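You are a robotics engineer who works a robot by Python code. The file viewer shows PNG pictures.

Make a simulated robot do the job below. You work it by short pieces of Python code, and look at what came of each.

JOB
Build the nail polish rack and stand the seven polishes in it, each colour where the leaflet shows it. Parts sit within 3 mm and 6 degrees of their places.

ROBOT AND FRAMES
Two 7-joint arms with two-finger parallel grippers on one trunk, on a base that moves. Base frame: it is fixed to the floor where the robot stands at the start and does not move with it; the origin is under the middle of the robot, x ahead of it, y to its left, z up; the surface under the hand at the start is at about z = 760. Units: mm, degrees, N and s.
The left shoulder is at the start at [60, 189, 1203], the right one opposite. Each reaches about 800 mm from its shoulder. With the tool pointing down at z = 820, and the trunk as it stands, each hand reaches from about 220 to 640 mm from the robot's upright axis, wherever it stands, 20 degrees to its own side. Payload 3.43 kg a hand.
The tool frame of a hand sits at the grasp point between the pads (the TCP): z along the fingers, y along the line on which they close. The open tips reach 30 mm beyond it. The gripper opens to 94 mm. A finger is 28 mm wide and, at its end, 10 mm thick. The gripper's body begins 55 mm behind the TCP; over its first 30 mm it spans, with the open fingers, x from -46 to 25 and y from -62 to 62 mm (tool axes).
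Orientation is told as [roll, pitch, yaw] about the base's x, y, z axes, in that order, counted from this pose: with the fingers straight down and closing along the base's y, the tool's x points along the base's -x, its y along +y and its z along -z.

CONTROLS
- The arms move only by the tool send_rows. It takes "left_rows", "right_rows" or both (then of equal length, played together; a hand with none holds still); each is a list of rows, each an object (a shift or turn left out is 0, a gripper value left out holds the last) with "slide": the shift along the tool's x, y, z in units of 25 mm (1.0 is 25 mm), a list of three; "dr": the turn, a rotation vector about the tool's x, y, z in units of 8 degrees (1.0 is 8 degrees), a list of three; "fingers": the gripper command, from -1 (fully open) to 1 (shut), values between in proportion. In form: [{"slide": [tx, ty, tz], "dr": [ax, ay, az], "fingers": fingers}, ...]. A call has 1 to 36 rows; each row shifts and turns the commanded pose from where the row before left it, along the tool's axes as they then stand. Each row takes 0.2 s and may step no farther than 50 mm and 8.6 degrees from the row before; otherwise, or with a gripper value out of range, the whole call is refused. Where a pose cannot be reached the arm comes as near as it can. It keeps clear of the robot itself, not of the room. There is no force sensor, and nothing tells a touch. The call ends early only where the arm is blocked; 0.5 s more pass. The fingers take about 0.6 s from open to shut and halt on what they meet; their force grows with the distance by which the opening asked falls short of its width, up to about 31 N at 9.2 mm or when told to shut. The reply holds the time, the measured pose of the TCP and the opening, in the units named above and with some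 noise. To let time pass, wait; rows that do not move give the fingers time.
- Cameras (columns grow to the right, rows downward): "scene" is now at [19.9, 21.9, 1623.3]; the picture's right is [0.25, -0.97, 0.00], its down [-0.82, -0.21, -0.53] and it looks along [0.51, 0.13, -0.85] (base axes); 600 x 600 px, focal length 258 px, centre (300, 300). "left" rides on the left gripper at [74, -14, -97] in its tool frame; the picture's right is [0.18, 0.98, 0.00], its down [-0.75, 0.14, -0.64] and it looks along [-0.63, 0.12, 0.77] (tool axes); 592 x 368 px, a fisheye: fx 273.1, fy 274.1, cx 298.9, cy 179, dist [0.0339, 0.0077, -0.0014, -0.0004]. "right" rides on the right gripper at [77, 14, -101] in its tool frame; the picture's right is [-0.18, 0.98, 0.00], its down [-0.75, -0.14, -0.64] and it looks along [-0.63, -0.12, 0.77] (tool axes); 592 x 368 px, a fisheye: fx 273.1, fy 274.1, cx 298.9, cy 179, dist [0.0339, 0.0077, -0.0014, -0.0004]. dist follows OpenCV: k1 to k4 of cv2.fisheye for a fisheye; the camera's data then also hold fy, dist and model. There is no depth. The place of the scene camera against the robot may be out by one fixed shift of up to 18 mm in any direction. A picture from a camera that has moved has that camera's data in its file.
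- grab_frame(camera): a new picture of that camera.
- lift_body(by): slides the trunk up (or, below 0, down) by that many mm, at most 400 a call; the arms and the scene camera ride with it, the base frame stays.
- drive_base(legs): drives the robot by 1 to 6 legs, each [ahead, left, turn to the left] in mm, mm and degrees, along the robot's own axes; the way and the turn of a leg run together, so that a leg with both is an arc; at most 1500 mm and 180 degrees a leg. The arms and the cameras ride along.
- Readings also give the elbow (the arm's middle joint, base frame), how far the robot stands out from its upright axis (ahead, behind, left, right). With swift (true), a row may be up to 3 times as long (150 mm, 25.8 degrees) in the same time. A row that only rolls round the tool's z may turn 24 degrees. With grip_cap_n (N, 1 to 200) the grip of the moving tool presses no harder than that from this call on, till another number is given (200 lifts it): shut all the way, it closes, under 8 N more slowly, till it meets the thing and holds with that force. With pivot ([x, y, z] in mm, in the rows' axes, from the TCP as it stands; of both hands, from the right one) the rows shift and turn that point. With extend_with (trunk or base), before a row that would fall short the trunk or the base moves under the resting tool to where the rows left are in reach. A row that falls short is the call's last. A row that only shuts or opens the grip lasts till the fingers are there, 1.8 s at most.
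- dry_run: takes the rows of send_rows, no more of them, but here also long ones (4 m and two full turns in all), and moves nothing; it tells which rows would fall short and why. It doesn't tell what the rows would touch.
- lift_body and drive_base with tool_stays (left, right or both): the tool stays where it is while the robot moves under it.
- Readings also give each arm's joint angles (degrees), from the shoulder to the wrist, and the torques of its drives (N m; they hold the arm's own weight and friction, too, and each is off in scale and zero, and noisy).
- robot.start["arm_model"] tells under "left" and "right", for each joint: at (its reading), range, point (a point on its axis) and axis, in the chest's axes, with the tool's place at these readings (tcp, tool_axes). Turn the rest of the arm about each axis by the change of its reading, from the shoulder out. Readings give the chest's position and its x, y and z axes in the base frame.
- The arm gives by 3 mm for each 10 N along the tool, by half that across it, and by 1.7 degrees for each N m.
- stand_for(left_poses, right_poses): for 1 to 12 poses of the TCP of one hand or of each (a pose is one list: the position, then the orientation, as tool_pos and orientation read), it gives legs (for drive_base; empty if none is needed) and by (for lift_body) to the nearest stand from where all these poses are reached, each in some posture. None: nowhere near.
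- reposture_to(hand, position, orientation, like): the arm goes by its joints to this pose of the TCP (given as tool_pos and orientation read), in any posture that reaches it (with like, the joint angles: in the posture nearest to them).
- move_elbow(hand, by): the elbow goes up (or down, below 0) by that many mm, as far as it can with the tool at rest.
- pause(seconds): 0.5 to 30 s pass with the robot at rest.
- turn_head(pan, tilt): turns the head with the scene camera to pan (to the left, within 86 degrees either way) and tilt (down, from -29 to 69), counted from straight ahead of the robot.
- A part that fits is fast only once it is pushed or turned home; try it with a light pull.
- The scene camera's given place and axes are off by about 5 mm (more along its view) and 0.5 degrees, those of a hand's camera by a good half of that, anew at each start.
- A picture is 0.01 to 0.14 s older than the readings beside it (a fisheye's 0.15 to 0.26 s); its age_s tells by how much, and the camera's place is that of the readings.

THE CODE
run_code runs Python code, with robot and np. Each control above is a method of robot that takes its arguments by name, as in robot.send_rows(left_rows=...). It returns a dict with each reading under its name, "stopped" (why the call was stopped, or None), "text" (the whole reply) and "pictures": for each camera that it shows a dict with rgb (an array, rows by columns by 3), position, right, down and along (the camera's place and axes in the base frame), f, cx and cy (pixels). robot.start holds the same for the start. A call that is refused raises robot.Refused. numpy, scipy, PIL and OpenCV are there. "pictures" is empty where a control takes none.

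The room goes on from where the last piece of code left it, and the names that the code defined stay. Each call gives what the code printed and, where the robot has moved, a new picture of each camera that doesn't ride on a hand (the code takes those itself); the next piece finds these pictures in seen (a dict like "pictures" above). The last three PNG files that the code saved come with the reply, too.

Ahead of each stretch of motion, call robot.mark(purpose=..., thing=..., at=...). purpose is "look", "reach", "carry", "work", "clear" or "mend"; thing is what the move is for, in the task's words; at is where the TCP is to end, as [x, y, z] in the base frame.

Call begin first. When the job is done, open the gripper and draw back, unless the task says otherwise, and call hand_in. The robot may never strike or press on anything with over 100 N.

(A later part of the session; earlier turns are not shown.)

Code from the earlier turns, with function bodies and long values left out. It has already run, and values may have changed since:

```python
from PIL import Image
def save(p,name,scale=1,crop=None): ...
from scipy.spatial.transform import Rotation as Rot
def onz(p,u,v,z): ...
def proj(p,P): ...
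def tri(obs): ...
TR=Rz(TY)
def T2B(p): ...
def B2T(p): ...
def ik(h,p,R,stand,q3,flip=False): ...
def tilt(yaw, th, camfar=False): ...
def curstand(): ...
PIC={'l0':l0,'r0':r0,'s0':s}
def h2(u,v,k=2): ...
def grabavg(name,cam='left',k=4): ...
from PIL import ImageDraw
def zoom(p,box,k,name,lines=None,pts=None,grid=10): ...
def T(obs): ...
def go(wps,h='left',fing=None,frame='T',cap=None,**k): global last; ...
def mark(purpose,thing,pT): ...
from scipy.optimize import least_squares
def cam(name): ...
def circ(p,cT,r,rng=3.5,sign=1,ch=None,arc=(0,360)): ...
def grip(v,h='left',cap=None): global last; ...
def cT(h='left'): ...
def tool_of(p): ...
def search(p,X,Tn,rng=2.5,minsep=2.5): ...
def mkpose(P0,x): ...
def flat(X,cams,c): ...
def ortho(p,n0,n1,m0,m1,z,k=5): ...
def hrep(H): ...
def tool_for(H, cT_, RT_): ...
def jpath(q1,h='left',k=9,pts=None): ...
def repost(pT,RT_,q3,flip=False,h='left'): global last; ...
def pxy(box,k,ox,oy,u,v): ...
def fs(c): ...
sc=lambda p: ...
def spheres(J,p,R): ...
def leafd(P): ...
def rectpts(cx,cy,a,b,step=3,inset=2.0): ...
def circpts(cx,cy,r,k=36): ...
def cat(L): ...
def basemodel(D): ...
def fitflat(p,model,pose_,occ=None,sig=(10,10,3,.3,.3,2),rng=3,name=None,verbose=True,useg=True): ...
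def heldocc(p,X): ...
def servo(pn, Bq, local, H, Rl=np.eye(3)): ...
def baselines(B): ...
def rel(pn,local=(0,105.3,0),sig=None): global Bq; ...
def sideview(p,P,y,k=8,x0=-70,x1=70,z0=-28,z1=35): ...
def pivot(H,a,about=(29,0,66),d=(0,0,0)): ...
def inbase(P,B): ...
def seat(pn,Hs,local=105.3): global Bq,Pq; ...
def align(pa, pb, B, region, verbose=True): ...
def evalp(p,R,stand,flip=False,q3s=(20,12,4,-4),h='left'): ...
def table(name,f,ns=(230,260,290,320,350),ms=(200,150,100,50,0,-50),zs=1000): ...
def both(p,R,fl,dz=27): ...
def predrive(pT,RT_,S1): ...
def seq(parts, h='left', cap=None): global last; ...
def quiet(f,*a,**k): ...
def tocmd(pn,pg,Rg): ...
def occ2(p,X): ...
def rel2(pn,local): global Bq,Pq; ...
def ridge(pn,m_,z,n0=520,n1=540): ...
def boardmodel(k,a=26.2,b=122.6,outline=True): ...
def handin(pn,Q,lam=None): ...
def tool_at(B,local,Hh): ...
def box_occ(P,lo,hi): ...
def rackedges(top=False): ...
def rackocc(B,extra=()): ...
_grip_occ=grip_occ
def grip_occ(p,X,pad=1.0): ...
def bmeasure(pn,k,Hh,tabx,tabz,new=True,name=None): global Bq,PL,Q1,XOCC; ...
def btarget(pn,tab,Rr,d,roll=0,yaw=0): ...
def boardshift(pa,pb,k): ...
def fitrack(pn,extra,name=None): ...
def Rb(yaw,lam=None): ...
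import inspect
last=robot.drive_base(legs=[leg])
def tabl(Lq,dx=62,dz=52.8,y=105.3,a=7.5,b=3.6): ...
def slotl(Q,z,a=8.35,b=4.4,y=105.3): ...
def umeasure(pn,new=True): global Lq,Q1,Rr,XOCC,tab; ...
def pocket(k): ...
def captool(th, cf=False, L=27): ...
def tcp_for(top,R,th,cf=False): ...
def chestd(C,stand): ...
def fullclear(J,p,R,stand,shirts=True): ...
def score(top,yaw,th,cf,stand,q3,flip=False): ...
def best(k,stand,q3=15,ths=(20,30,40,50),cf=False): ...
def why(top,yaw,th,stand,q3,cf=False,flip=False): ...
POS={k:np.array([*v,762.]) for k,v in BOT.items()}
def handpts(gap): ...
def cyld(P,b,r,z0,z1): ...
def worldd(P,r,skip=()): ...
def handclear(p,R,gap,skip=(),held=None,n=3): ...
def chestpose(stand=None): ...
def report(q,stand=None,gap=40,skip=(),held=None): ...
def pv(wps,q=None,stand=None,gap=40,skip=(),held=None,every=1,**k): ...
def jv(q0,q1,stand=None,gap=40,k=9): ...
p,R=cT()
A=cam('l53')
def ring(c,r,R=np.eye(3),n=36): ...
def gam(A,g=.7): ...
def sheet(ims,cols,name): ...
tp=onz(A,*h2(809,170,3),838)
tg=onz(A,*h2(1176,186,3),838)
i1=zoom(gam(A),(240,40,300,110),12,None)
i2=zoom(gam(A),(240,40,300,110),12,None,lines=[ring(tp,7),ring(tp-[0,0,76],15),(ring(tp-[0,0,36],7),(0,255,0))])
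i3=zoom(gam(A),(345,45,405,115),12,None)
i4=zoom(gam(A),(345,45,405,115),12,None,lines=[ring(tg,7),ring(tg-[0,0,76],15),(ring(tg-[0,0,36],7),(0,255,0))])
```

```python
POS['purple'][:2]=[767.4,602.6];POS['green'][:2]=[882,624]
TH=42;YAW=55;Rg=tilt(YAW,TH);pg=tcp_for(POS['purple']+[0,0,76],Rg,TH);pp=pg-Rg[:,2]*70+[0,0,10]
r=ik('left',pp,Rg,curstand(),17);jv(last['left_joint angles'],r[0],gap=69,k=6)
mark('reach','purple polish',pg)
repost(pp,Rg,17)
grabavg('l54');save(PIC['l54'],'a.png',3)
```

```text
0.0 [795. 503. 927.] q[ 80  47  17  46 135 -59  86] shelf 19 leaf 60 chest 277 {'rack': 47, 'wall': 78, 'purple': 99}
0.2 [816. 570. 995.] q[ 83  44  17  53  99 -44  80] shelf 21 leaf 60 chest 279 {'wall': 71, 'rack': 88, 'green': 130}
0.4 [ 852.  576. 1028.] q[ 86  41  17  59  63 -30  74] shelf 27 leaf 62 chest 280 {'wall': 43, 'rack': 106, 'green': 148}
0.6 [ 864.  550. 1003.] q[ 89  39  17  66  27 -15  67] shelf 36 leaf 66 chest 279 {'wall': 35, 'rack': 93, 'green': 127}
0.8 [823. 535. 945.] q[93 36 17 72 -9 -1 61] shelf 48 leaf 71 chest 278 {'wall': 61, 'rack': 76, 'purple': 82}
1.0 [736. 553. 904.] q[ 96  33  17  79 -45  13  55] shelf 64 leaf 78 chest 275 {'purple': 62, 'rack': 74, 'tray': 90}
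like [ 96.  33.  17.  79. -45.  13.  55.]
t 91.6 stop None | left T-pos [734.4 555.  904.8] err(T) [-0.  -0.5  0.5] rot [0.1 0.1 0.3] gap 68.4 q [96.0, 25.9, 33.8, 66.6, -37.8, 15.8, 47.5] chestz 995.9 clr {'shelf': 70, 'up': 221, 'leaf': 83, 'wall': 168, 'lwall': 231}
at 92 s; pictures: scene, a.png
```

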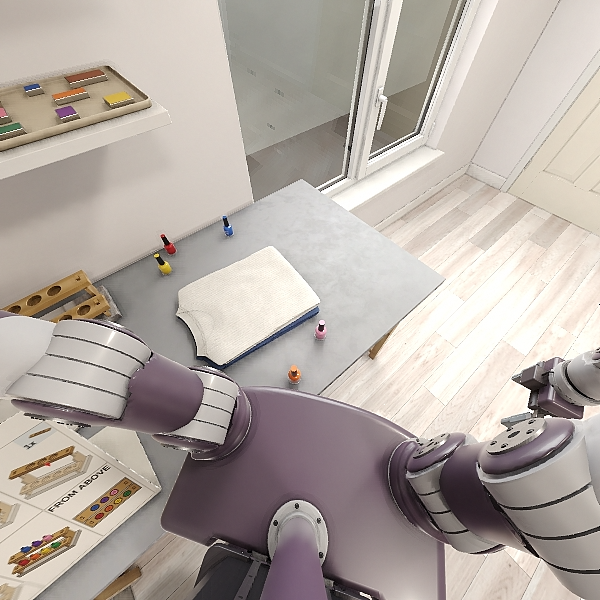

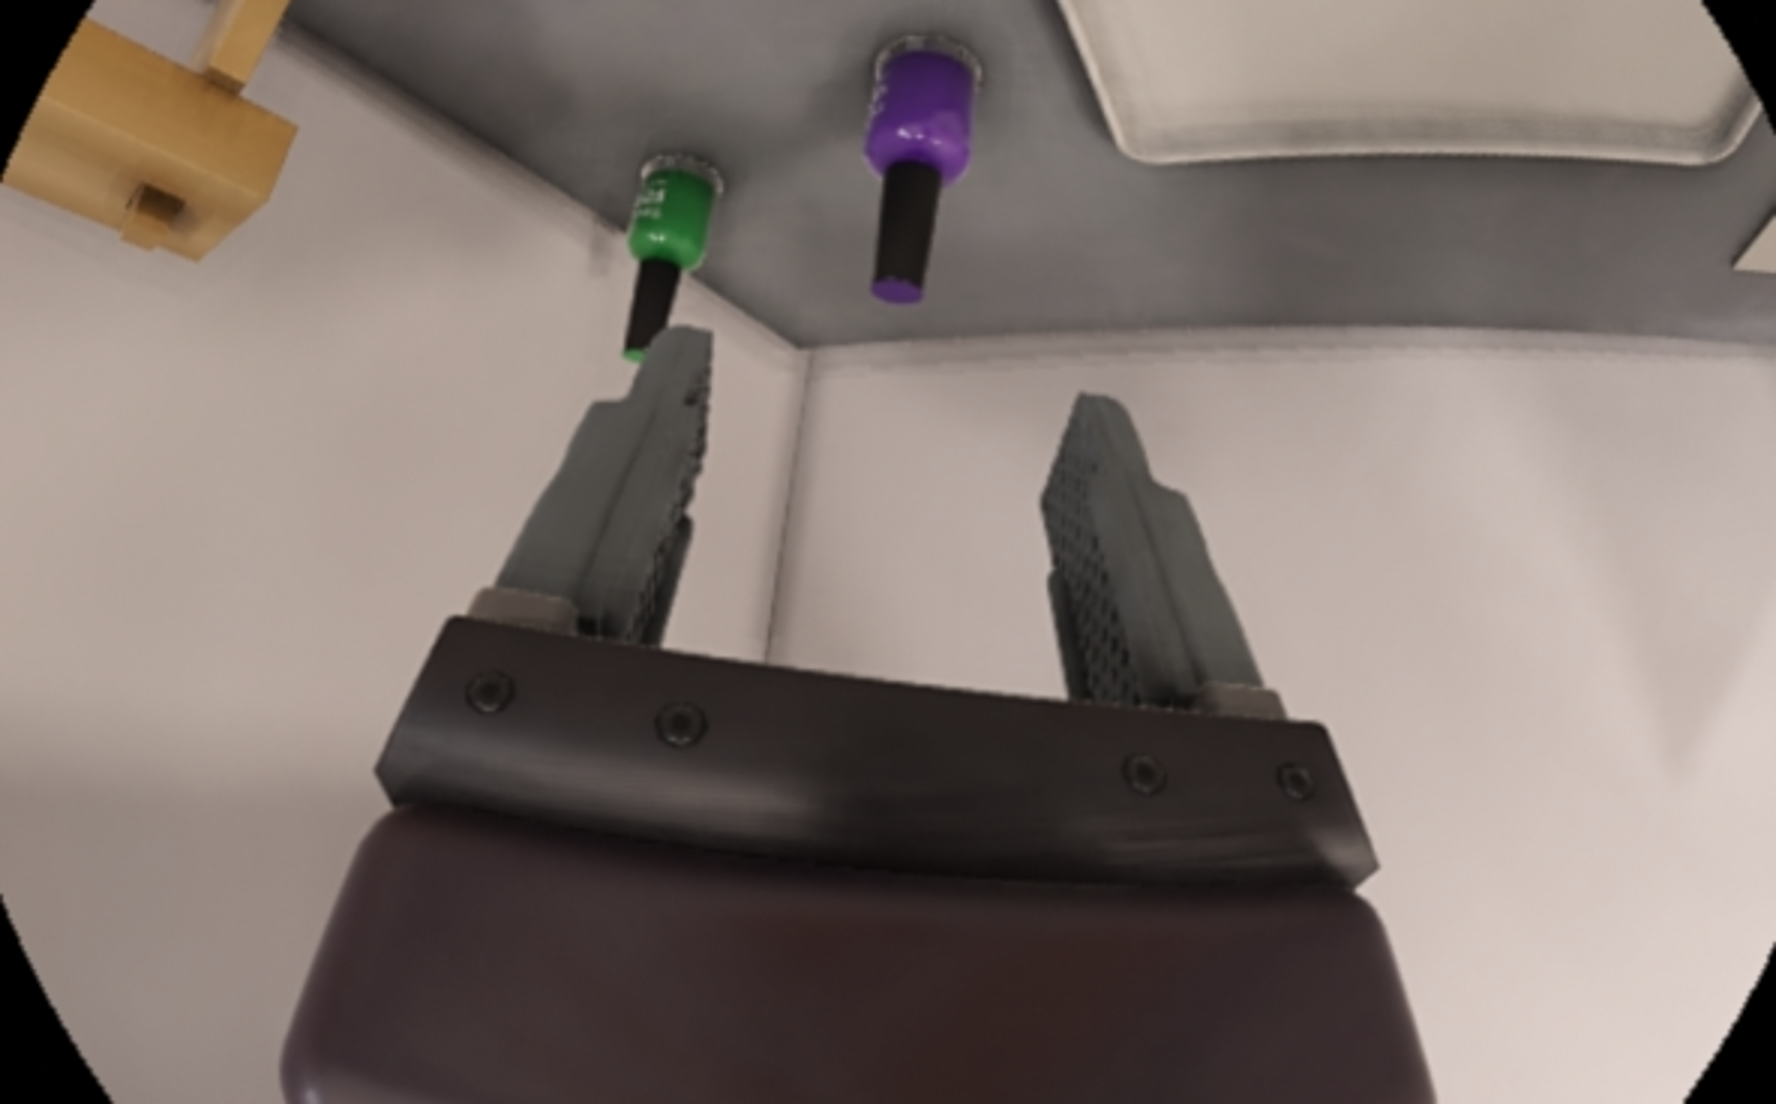

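```python
B_=cam('l54')
X,e=tri([(cam('l53'),*h2(809,170,3)),(B_,*h2(897,290,3))]) 
print(B2T(X),e)
i1=zoom(gam(B_),(275,3,345,108),10,None);i2=zoom(gam(B_),(275,3,345,108),10,None,lines=[ring(X,7),ring(X-[0,0,76],15),(ring(X-[0,0,36],7.5),(0,255,0)),(ring(X-[0,0,44],14),(0,128,255))])
sheet([i1,i2],2,'a.png')
im=Image.fromarray(seen['scene']['rgb']).crop((0,255,130,345)).resize((1300,900),Image.BICUBIC);im.save('b.png')
```

```text
[766.55190406 605.62532838 832.8       ] [0.6, 0.6]
at 92 s; pictures: a.png, b.png
```

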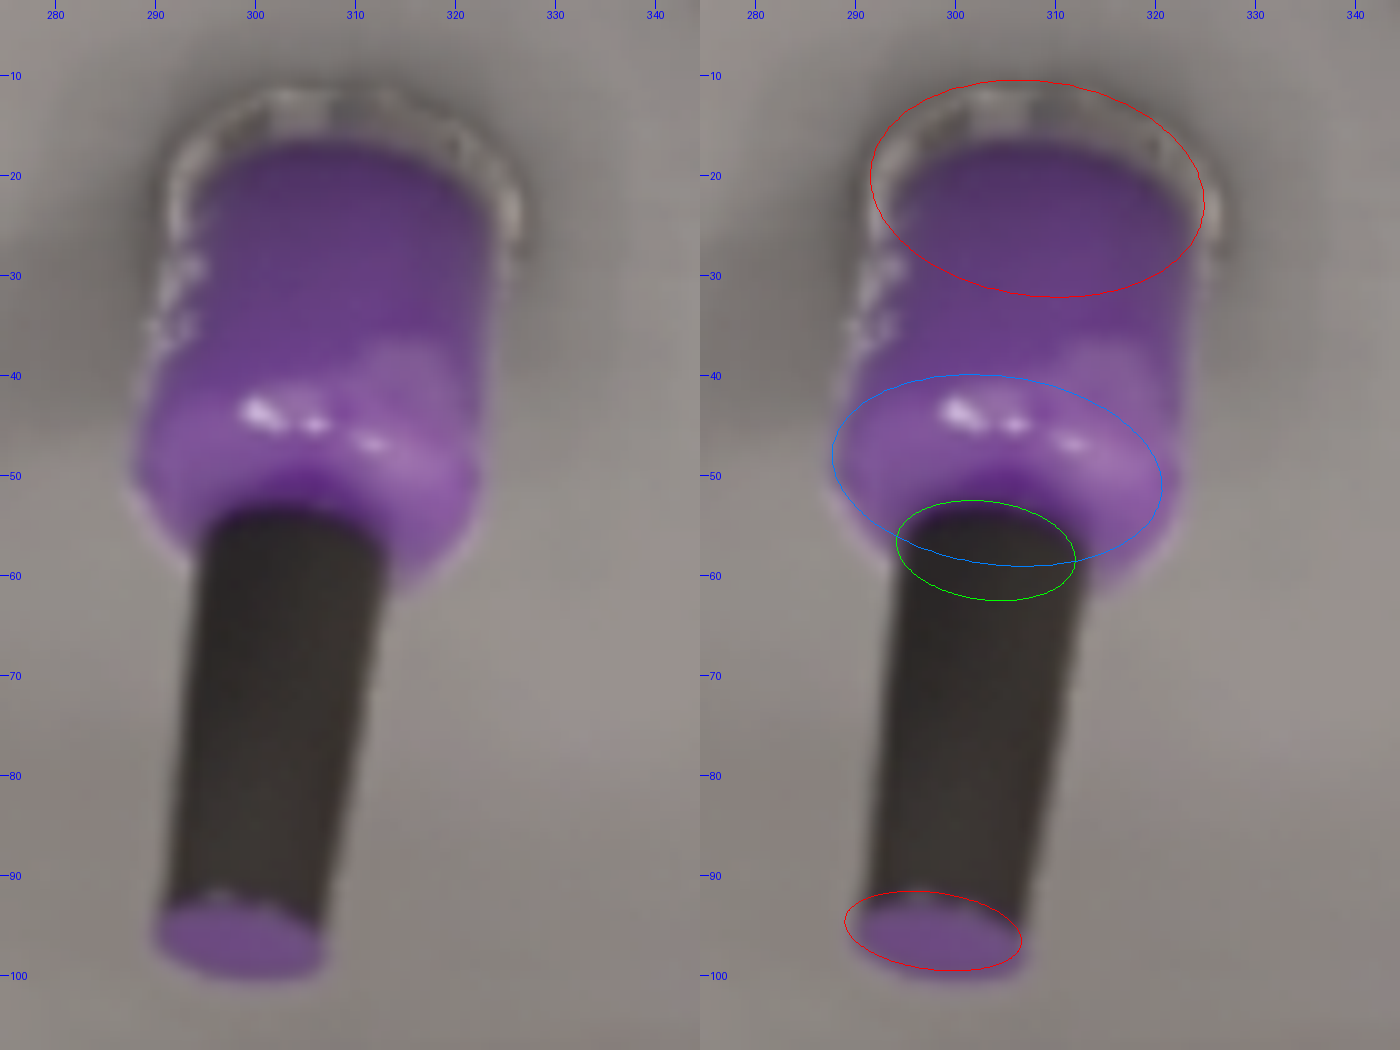

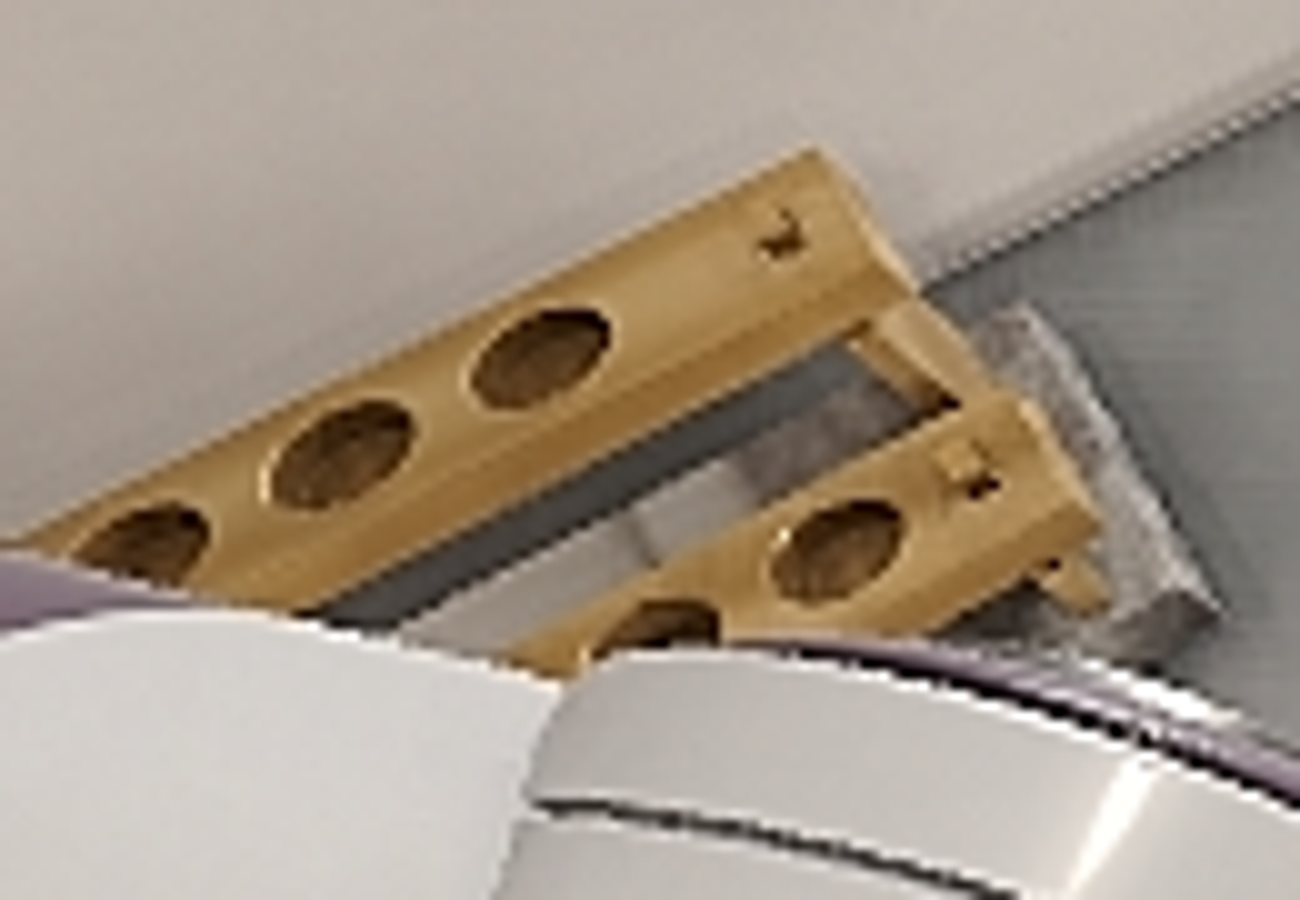

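```python
SH=dict(H=74.5,rt=6.5,rb=7.6,zb=39.0,rc=13.2,zc=5.0,rcb=13.0,rf=15.0,rs=13.8)
def bmodel(p,b,R,S,parts='tsbcaf'):
    d=R.T@(p['position']-b);D=np.hypot(d[0],d[1]);a0=np.arctan2(d[1],d[0]);X=[];Tn=[];W=[]
    def arc(r,z,lo,hi,n,w):
        a=a0+np.radians(np.linspace(lo,hi,n));X.append(np.c_[r*np.cos(a),r*np.sin(a),0*a+z]);Tn.append(np.c_[-np.sin(a),np.cos(a),0*a]);W.append(np.full(n,w))
    def side(r0,z0,r1,z1,f0,f1,n,w):
        f=np.linspace(f0,f1,n);r=r0+(r1-r0)*f;z=z0+(z1-z0)*f;k=(r1-r0)/(z1-z0)
        for s in(-1,1):
            a=a0+s*np.arccos(np.clip((r+k*(d[2]-z))/D,-1,1));X.append(np.c_[r*np.cos(a),r*np.sin(a),z]);Tn.append(np.c_[k*np.cos(a),k*np.sin(a),0*a+1]);W.append(np.full(n,w))
    if 't' in parts: arc(S['rt'],S['H'],-60,60,7,1);arc(S['rt'],S['H'],120,240,7,1)
    if 's' in parts: side(S['rb'],S['zb'],S['rt'],S['H'],.05,.92,14,1)
    if 'b' in parts: arc(S['rb'],S['zb'],-60,60,7,.7)
    if 'c' in parts: side(S['rc'],10,S['rs'],30,0,1,10,.8)
    if 'a' in parts: arc(S['rcb'],S['zc'],-65,65,14,.8)
    if 'f' in parts: arc(S['rf'],1,-85,85,16,.3)
    return np.concatenate(X)@R.T+b,np.concatenate(Tn)@R.T,np.concatenate(W)
def rob(r): return np.sign(r)*np.sqrt(2*np.log1p(r*r/2))
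def fitshape(views,b0,S,keys,tablez=762,offs=1.5):
    # views: picture names; each view gets its own small camera offset
    x=np.r_[b0,[S[k] for k in keys],np.zeros(3*len(views))];x0=x.copy();nk=len(keys)
    def un(x): return x[:3],{**S,**dict(zip(keys,x[3:3+nk]))},x[3+nk:].reshape(-1,3)
    for it in range(4):
        b,S_,of=un(x);obs=[]
        for v,o in zip(views,of):
            p=cam(v);X,Tn,W=bmodel(p,b+o,np.eye(3),S_);e,nr,g=search(p,X,Tn,2.5 if it<2 else 1.5);ok=(g>6)&~grip_occ(p,X);obs.append((p,e,nr,W*ok*np.minimum(g,25)/25))
        def f(x):
            b,S_,of=un(x);r=[]
            for (p,e,nr,w),o in zip(obs,of): r.append(rob(((proj(p,bmodel(p,b+o,np.eye(3),S_)[0])-e)*nr).sum(1)*w/.35))
            return np.r_[np.concatenate(r),(b[2]-tablez)/1.5,of.ravel()/offs,(x[3:3+nk]-x0[3:3+nk])/3]
        so=least_squares(f,x);x=so.x
    b,S_,of=un(x);print(B2T(b).round(1),{k:round(float(v),2) for k,v in S_.items()},of.round(1),'rms',np.sqrt(np.mean(so.fun**2)).round(2));return b,S_,of
def showb(p,b,R,S=None,k=9,m=10,extra=None):
    X,_,_=bmodel(p,b,R,S or SH);uv=proj(p,X);x0,y0=np.maximum(uv.min(0)-m,0).astype(int);x1,y1=(uv.max(0)+m).astype(int)
    im=zoom(gam(p),(x0,y0,x1,y1),k,None,lines=extra);d=ImageDraw.Draw(im)
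    for u,v in (uv-[x0,y0]+.5)*k: d.ellipse([u-1.5,v-1.5,u+1.5,v+1.5],fill=(255,255,0))
    return im
b,S1,of=fitshape(['l53','l54'],T2B([767,604.5,759.5]),SH,list(SH))
sheet([showb(cam(v),b+o,np.eye(3),S1) for v,o in zip(['l53','l54'],of)],2,'a.png')
```

```text
[766.3 604.2 761.2] {'H': 74.64, 'rt': 6.75, 'rb': 7.79, 'zb': 38.2, 'rc': 14.95, 'zc': 4.77, 'rcb': 14.85, 'rf': 15.99, 'rs': 14.05} [[ 1.1 -0.7  0.6]
 [-1.1  0.7 -1.5]] rms 0.73
at 92 s; pictures: a.png
```

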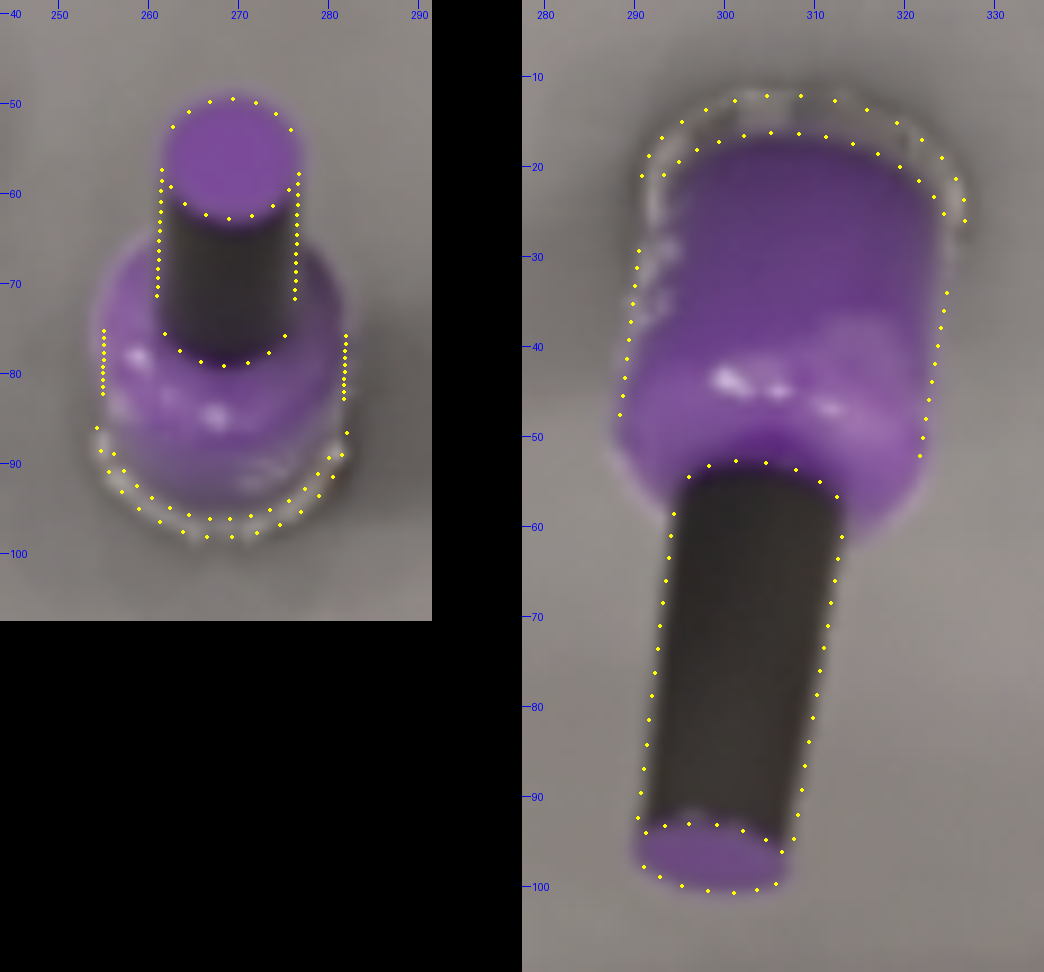

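```python
SH=dict(S1);HB=74.6
def captool(th,cf=False,L=28):
    s,c=np.sin(np.radians(th)),np.cos(np.radians(th));sg=-1 if cf else 1
    ex=np.array([min(14,3+11*th/45)-1,29.5]) if th<45 else np.array([14,28.5-(th-45)*.3])
    top=ex-np.array([s,c])*(L-((14-ex[0])*s+(29.5-ex[1])*c));return np.array([sg*top[0],0,top[1]])
def fitb(p,b0,R0_=np.eye(3),sig=(10,10,1.5,.05,.05),parts='tsbcaf',rngs=(3,2.5,1.5,1.5),S=None,marg=1.5):
    S=S or SH;x=np.zeros(5);mk=lambda x:(b0+x[:3],Rot.from_rotvec(np.radians([x[3],x[4],0])).as_matrix()@R0_)
    for rg in rngs:
        X,Tn,W=bmodel(p,*mk(x),S,parts);uv=proj(p,X);ins=(uv[:,1]>3)&(uv[:,1]<364)&(uv[:,0]>3)&(uv[:,0]<588)
        e,nr,g=search(p,X,Tn,rg);w=W*((g>6)&ins&~_grip_occ(p,X,marg))*np.minimum(g,25)/25
        so=least_squares(lambda x:np.r_[rob(((proj(p,bmodel(p,*mk(x),S,parts)[0])-e)*nr).sum(1)*w/.35),x/np.array(sig)],x);x=so.x
    sd=np.sqrt(np.diag(np.linalg.inv(so.jac.T@so.jac)));b,R=mk(x)
    print('bottle',B2T(b).round(1),'tilt(T)',(TR.T@R[:,2]*57.3)[:2].round(2),'sd',sd.round(2),'n',int((w>0).sum()),'rms',np.sqrt((so.fun**2).sum()/(w>0).sum()).round(2));return b,R
def grasp_cmd(pn,b,yaw,th):
    Rg=TR@tilt(yaw,th);return tocmd(pn,b+[0,0,HB]-Rg@captool(th),Rg)
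def rel(pn,b,R=np.eye(3)):
    tp,tR=tool_of(cam(pn));return tR.T@(b+R[:,2]*HB-tp),tR.T@(-R[:,2])
bb,_=fitb(cam('l54'),T2B([766,604,761.5]))
w=grasp_cmd('l54',bb,YAW,TH);print(w[0],captool(TH))
mid=w[0]-w[1][:,2]*25
pv([(mid,w[1]),(w[0],w[1],12)],gap=36,skip=('purple',),v=30)
go([(mid,w[1]),(w[0],w[1],12)],fing=36,v=30)
grabavg('l55');b2,_=fitb(cam('l55'),bb,sig=(5,5,2,.05,.05));print(rel('l55',b2))
save(PIC['l55'],'a.png',3);showb(cam('l55'),b2,np.eye(3)).save('b.png')
```

```text
bottle [765.3 605.  759.7] tilt(T) [-0.  0.] sd [0.19 0.39 0.26 0.05 0.05] n 97 rms 0.73
[760.79622809 596.38969992 838.6644238 ] [-5.69291498  0.          9.55386386]
0 [739. 563. 892.] q[ 96  29  33  64 -38  15  47] shelf 74 leaf 72 chest 261 {'tray': 81, 'rack': 83, 'table': 100} 
1 [748. 577. 867.] q[ 97  35  32  60 -38  14  47] shelf 82 leaf 50 chest 259 {'tray': 62, 'rack': 66, 'table': 76} 
2 [754. 587. 852.] q[ 97  40  31  57 -37  14  46] shelf 86 leaf 36 chest 259 {'tray': 54, 'rack': 58, 'table': 60} 
3 [758. 593. 843.] q[ 97  43  29  55 -36  14  45] shelf 89 leaf 27 chest 260 {'rack': 50, 'table': 51, 'tray': 51} 
4 [761. 596. 839.] q[ 98  44  28  54 -36  14  44] shelf 91 leaf 23 chest 261 {'rack': 46, 'table': 47, 'tray': 49} 
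t 93.1 stop None | left T-pos [760.2 597.5 839.2] err(T) [-0.6  1.1  0.5] rot [-0.1  0.3  0.3] gap 35.4 q [97.6, 44.0, 28.6, 54.2, -35.9, 14.7, 44.5] chestz 995.9 clr {'shelf': 92, 'up': 266, 'leaf': 23, 'wall': 142, 'lwall': 189}
bottle [766.1 605.4 759.7] tilt(T) [-0.01 -0.01] sd [0.15 0.32 0.15 0.05 0.05] n 87 rms 1.11
(array([-5.4521681 ,  0.22307504, 10.77696329]), array([ 0.66829065, -0.00178107,  0.74389813]))
at 93 s; pictures: scene, a.png, b.png
```

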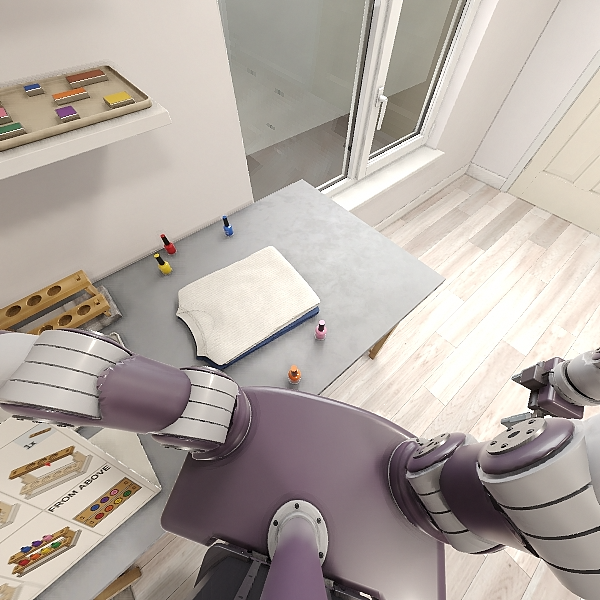

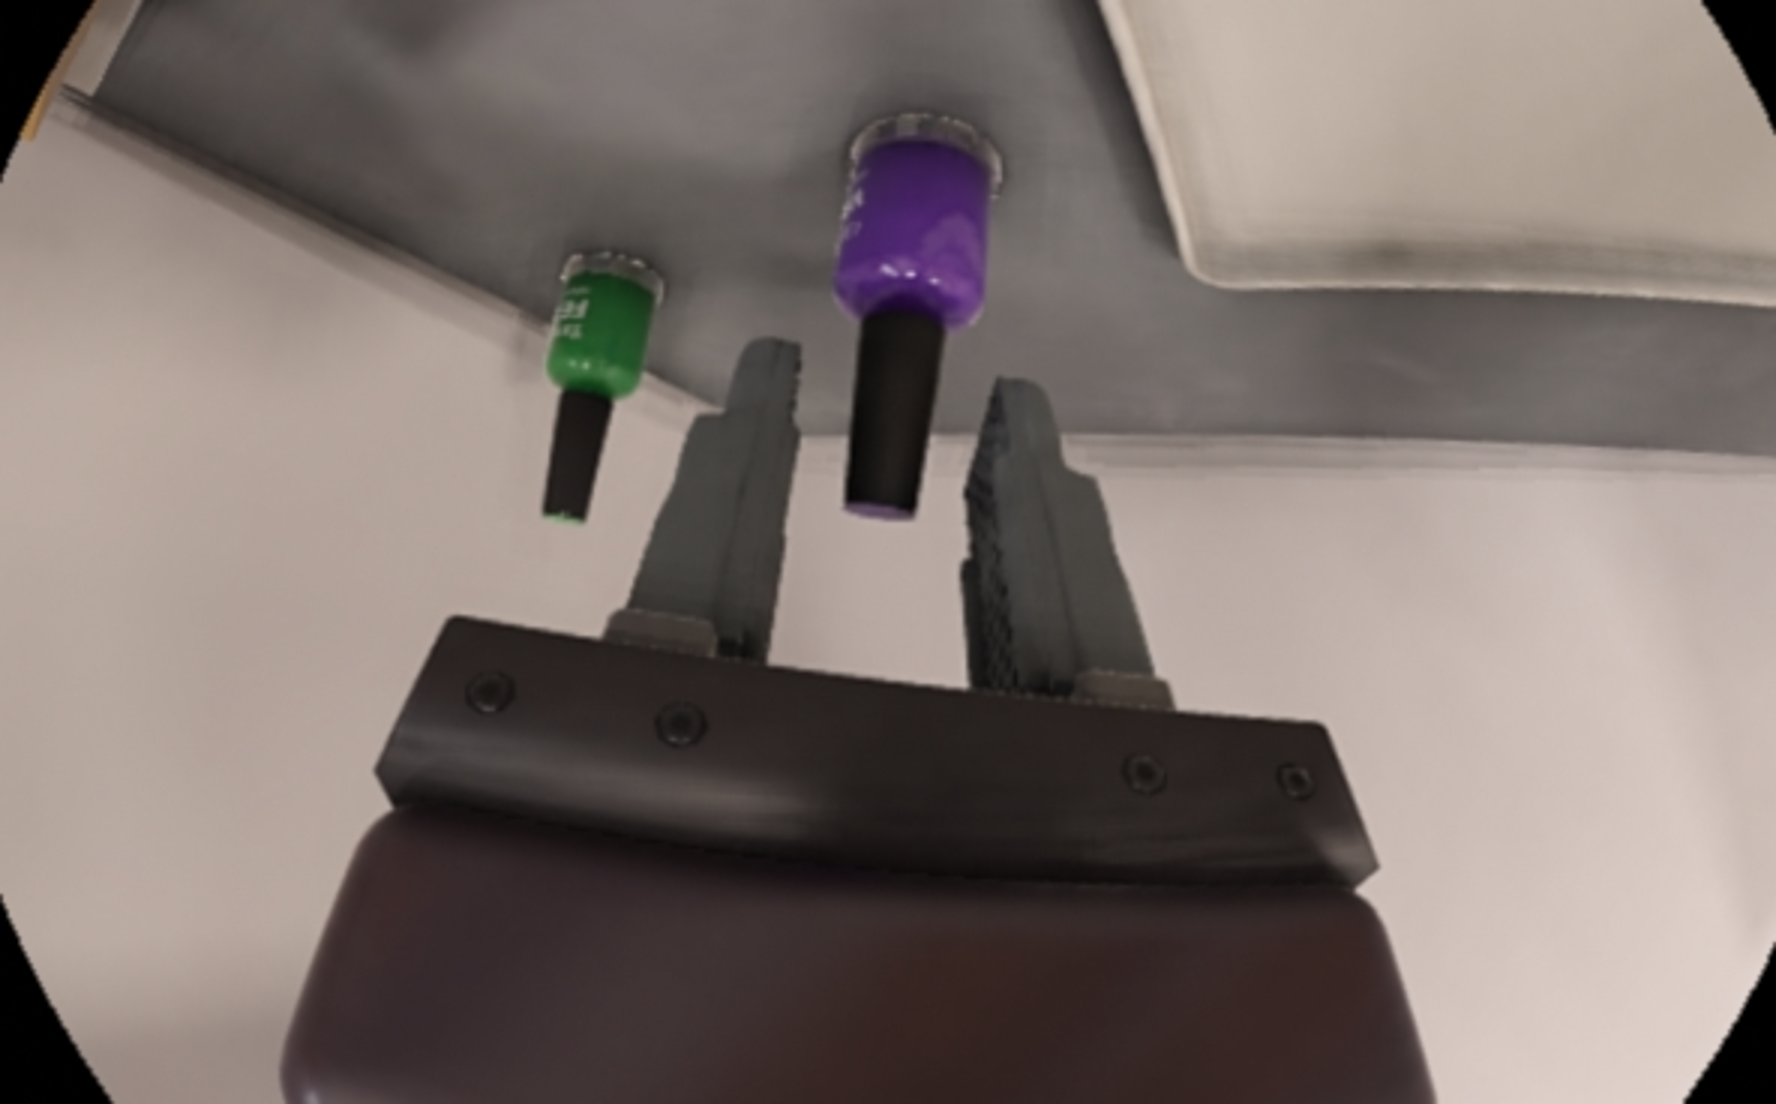

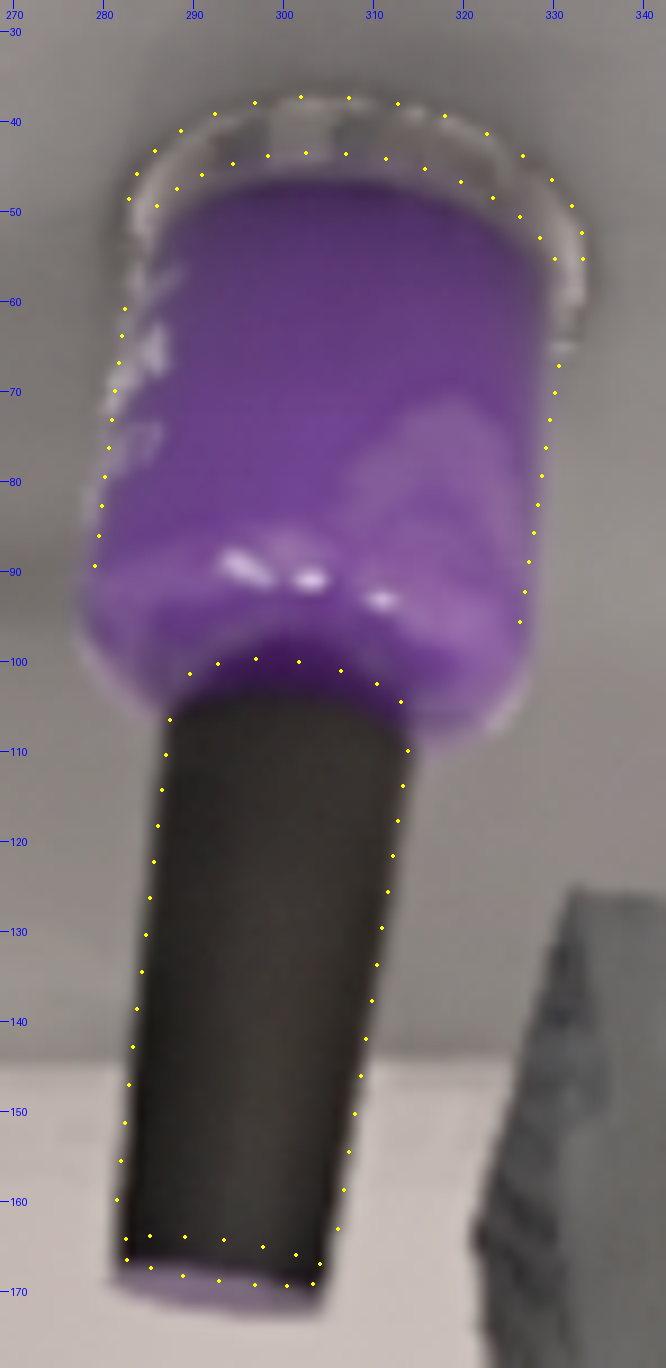

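```python
def fitshape(views,b0,S,keys,tablez=762,offs=1.5,of0=None):
    x=np.r_[b0,[S[k] for k in keys],np.zeros(3*len(views)) if of0 is None else np.ravel(of0)];x0=x.copy();nk=len(keys)
    def un(x): return x[:3],{**S,**dict(zip(keys,x[3:3+nk]))},x[3+nk:].reshape(-1,3)
    for it in range(5):
        b,S_,of=un(x);obs=[]
        for v,o in zip(views,of):
            p=cam(v);X,Tn,W=bmodel(p,b+o,np.eye(3),S_);e,nr,g=search(p,X,Tn,2.5 if it<2 else 1.5);ok=(g>6)&~_grip_occ(p,X);obs.append((p,e,nr,W*ok*np.minimum(g,25)/25))
        def f(x):
            b,S_,of=un(x);r=[]
            for (p,e,nr,w),o in zip(obs,of): r.append(rob(((proj(p,bmodel(p,b+o,np.eye(3),S_)[0])-e)*nr).sum(1)*w/.35))
            return np.r_[np.concatenate(r),(b[2]-tablez)/1.5,of.ravel()/offs,(x[3:3+nk]-x0[3:3+nk])/3]
        so=least_squares(f,x);x=so.x
    b,S_,of=un(x);print(B2T(b).round(1),{k:round(float(v),2) for k,v in S_.items()},of.round(1),'rms',np.sqrt(np.mean(so.fun**2)).round(2));return b,S_,of
V=['l53','l54','l55'];S0={**SH,'rcb':13.5,'zc':4.5}
b,S1,of=fitshape(V,b,S0,list(SH),of0=[of[0],of[1],b2+[0,0,1.6]-b])
sheet([showb(cam(v),b+o,np.eye(3),S1,k=kk) for v,o,kk in zip(V,of,(14,11,8))],3,'a.png')
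HB=S1['H'];print(rel('l55',b+of[2]))
```

```text
[766.  603.9 761.1] {'H': 75.31, 'rt': 6.68, 'rb': 7.96, 'zb': 39.11, 'rc': 14.87, 'zc': 7.7, 'rcb': 17.01, 'rf': 15.73, 'rs': 14.18} [[ 1.5 -0.9  0.9]
 [-0.8  1.  -2.1]
 [-0.7 -0.1  0.3]] rms 0.76
(array([-5.8214809 ,  0.09858374,  7.88716479]), array([ 0.66829065, -0.00178107,  0.74389813]))
at 93 s; pictures: none, as the robot has not moved
```

View a.png

```text
The path a.png is not an absolute path, it should start with `/`. Maybe you meant /a.png?
```

```python
import os;print(os.getcwd())
sheet([showb(cam(v),b+o,np.eye(3),S1,k=kk) for v,o,kk in zip(V,of,(14,11,8))],3,'c.png')
```

```text
/workdir/runs/start0
at 93 s; pictures: none, as the robot has not moved
```

```python
print(Image.open('c.png').size)
sheet([showb(cam(v),b+o,np.eye(3),S1,k=kk) for v,o,kk in zip(V,of,(11,9,7))],3,'c.png');print(Image.open('c.png').size)
```

```text
(2016, 1232)
(1584, 1078)
at 93 s; pictures: c.png
```

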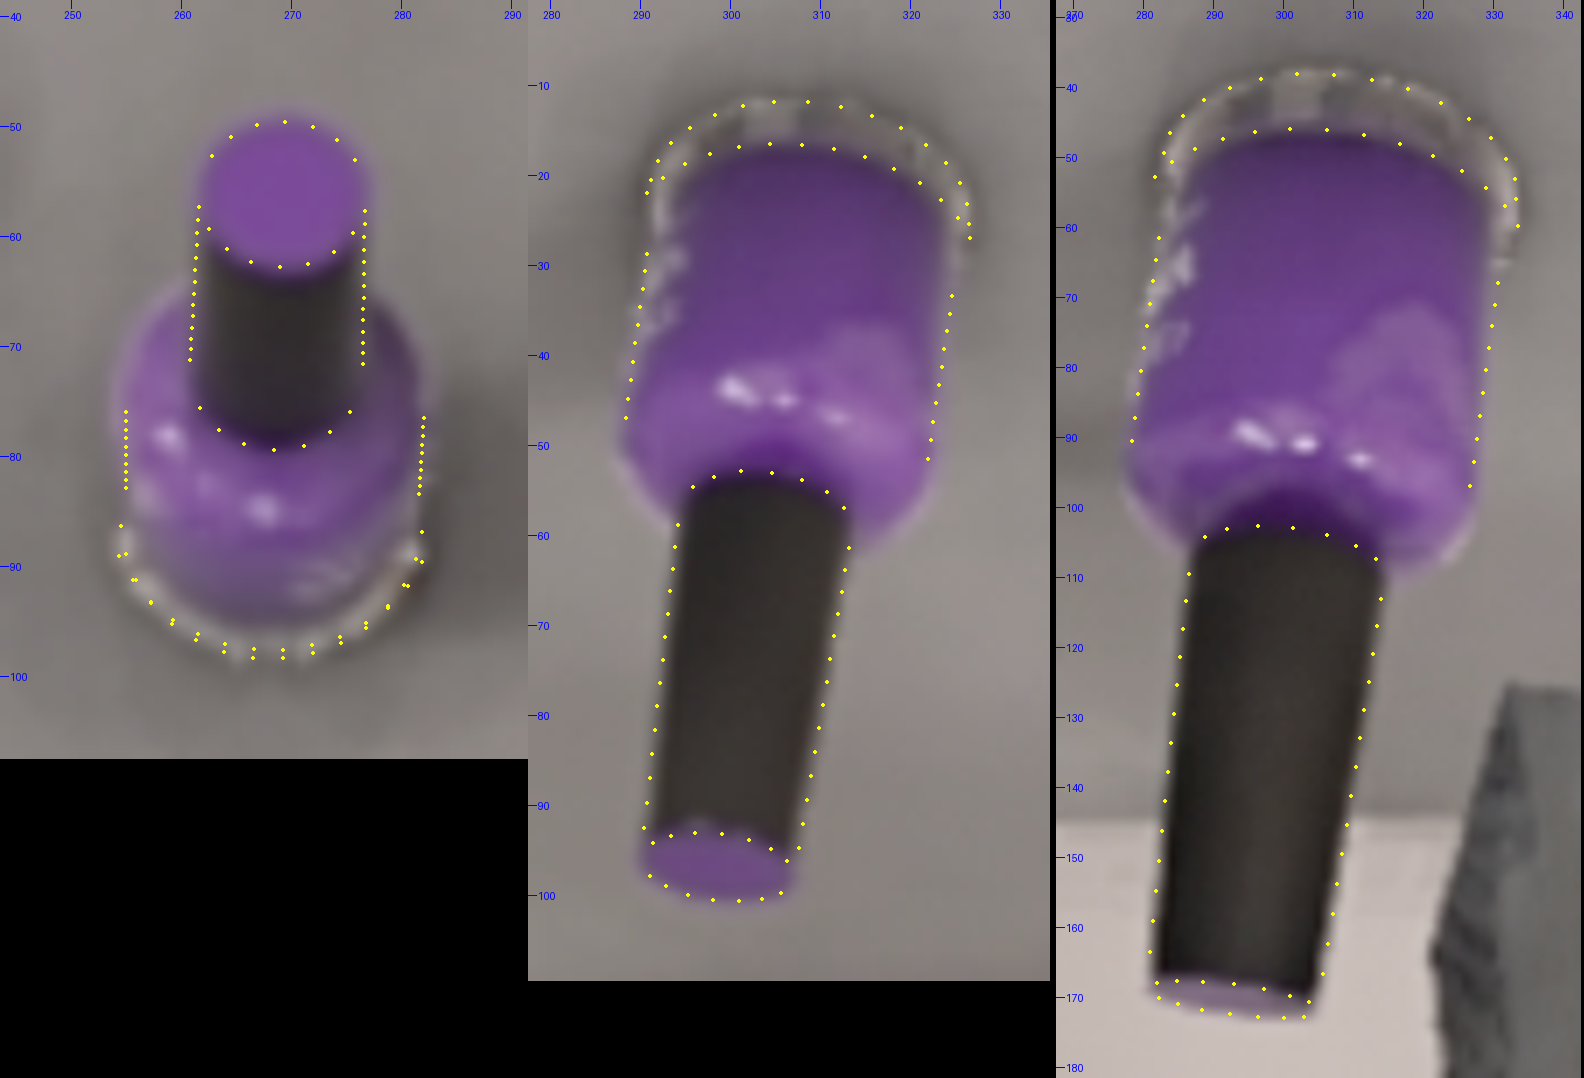

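```python
V=['l54','l55'];S0={**S1,'rcb':13.5,'zc':5.5}
b_,S2,of2=fitshape(V,b+of[2],S0,['zc','rcb'],of0=[of[1]-of[2],[0,0,0]],tablez=761.4)
SH=dict(S2);b55=b_+of2[1]
grip(1);grabavg('l56')
b56,R56=fitb(cam('l56'),b55+cam('l56')['position']-cam('l55')['position'],sig=(1,1,1,2,2));print(rel('l55',b55),rel('l56',b56,R56))
sheet([showb(cam('l55'),b55,np.eye(3),k=7),showb(cam('l56'),b56,R56,k=7)],2,'c.png')
```

```text
[765.3 604.4 760.6] {'H': 75.31, 'rt': 6.68, 'rb': 7.96, 'zb': 39.11, 'rc': 14.87, 'zc': 7.36, 'rcb': 16.63, 'rf': 15.73, 'rs': 14.18} [[-0.   0.5 -1.6]
 [ 0.  -0.5  0.8]] rms 0.69
t 93.7 stop None | left T-pos [760.8 595.4 839. ] err(T) [-0.  -1.   0.3] rot [-0.1  0.3  0.3] gap 14.3 q [97.6, 44.0, 28.4, 54.3, -35.7, 14.7, 44.3] chestz 996.0 clr {'shelf': 91, 'up': 265, 'leaf': 23, 'wall': 142, 'lwall': 189}
bottle [766.  604.  761.2] tilt(T) [0.06 1.47] sd [0.23 0.33 0.4  1.01 0.64] n 57 rms 0.84
(array([-5.81456386,  0.09172425,  7.87933462]), array([ 0.66829065, -0.00178107,  0.74389813])) (array([-6.66594325,  0.80485374,  9.52520116]), array([ 0.68414292, -0.01576734,  0.72917752]))
at 94 s; pictures: scene, c.png
```

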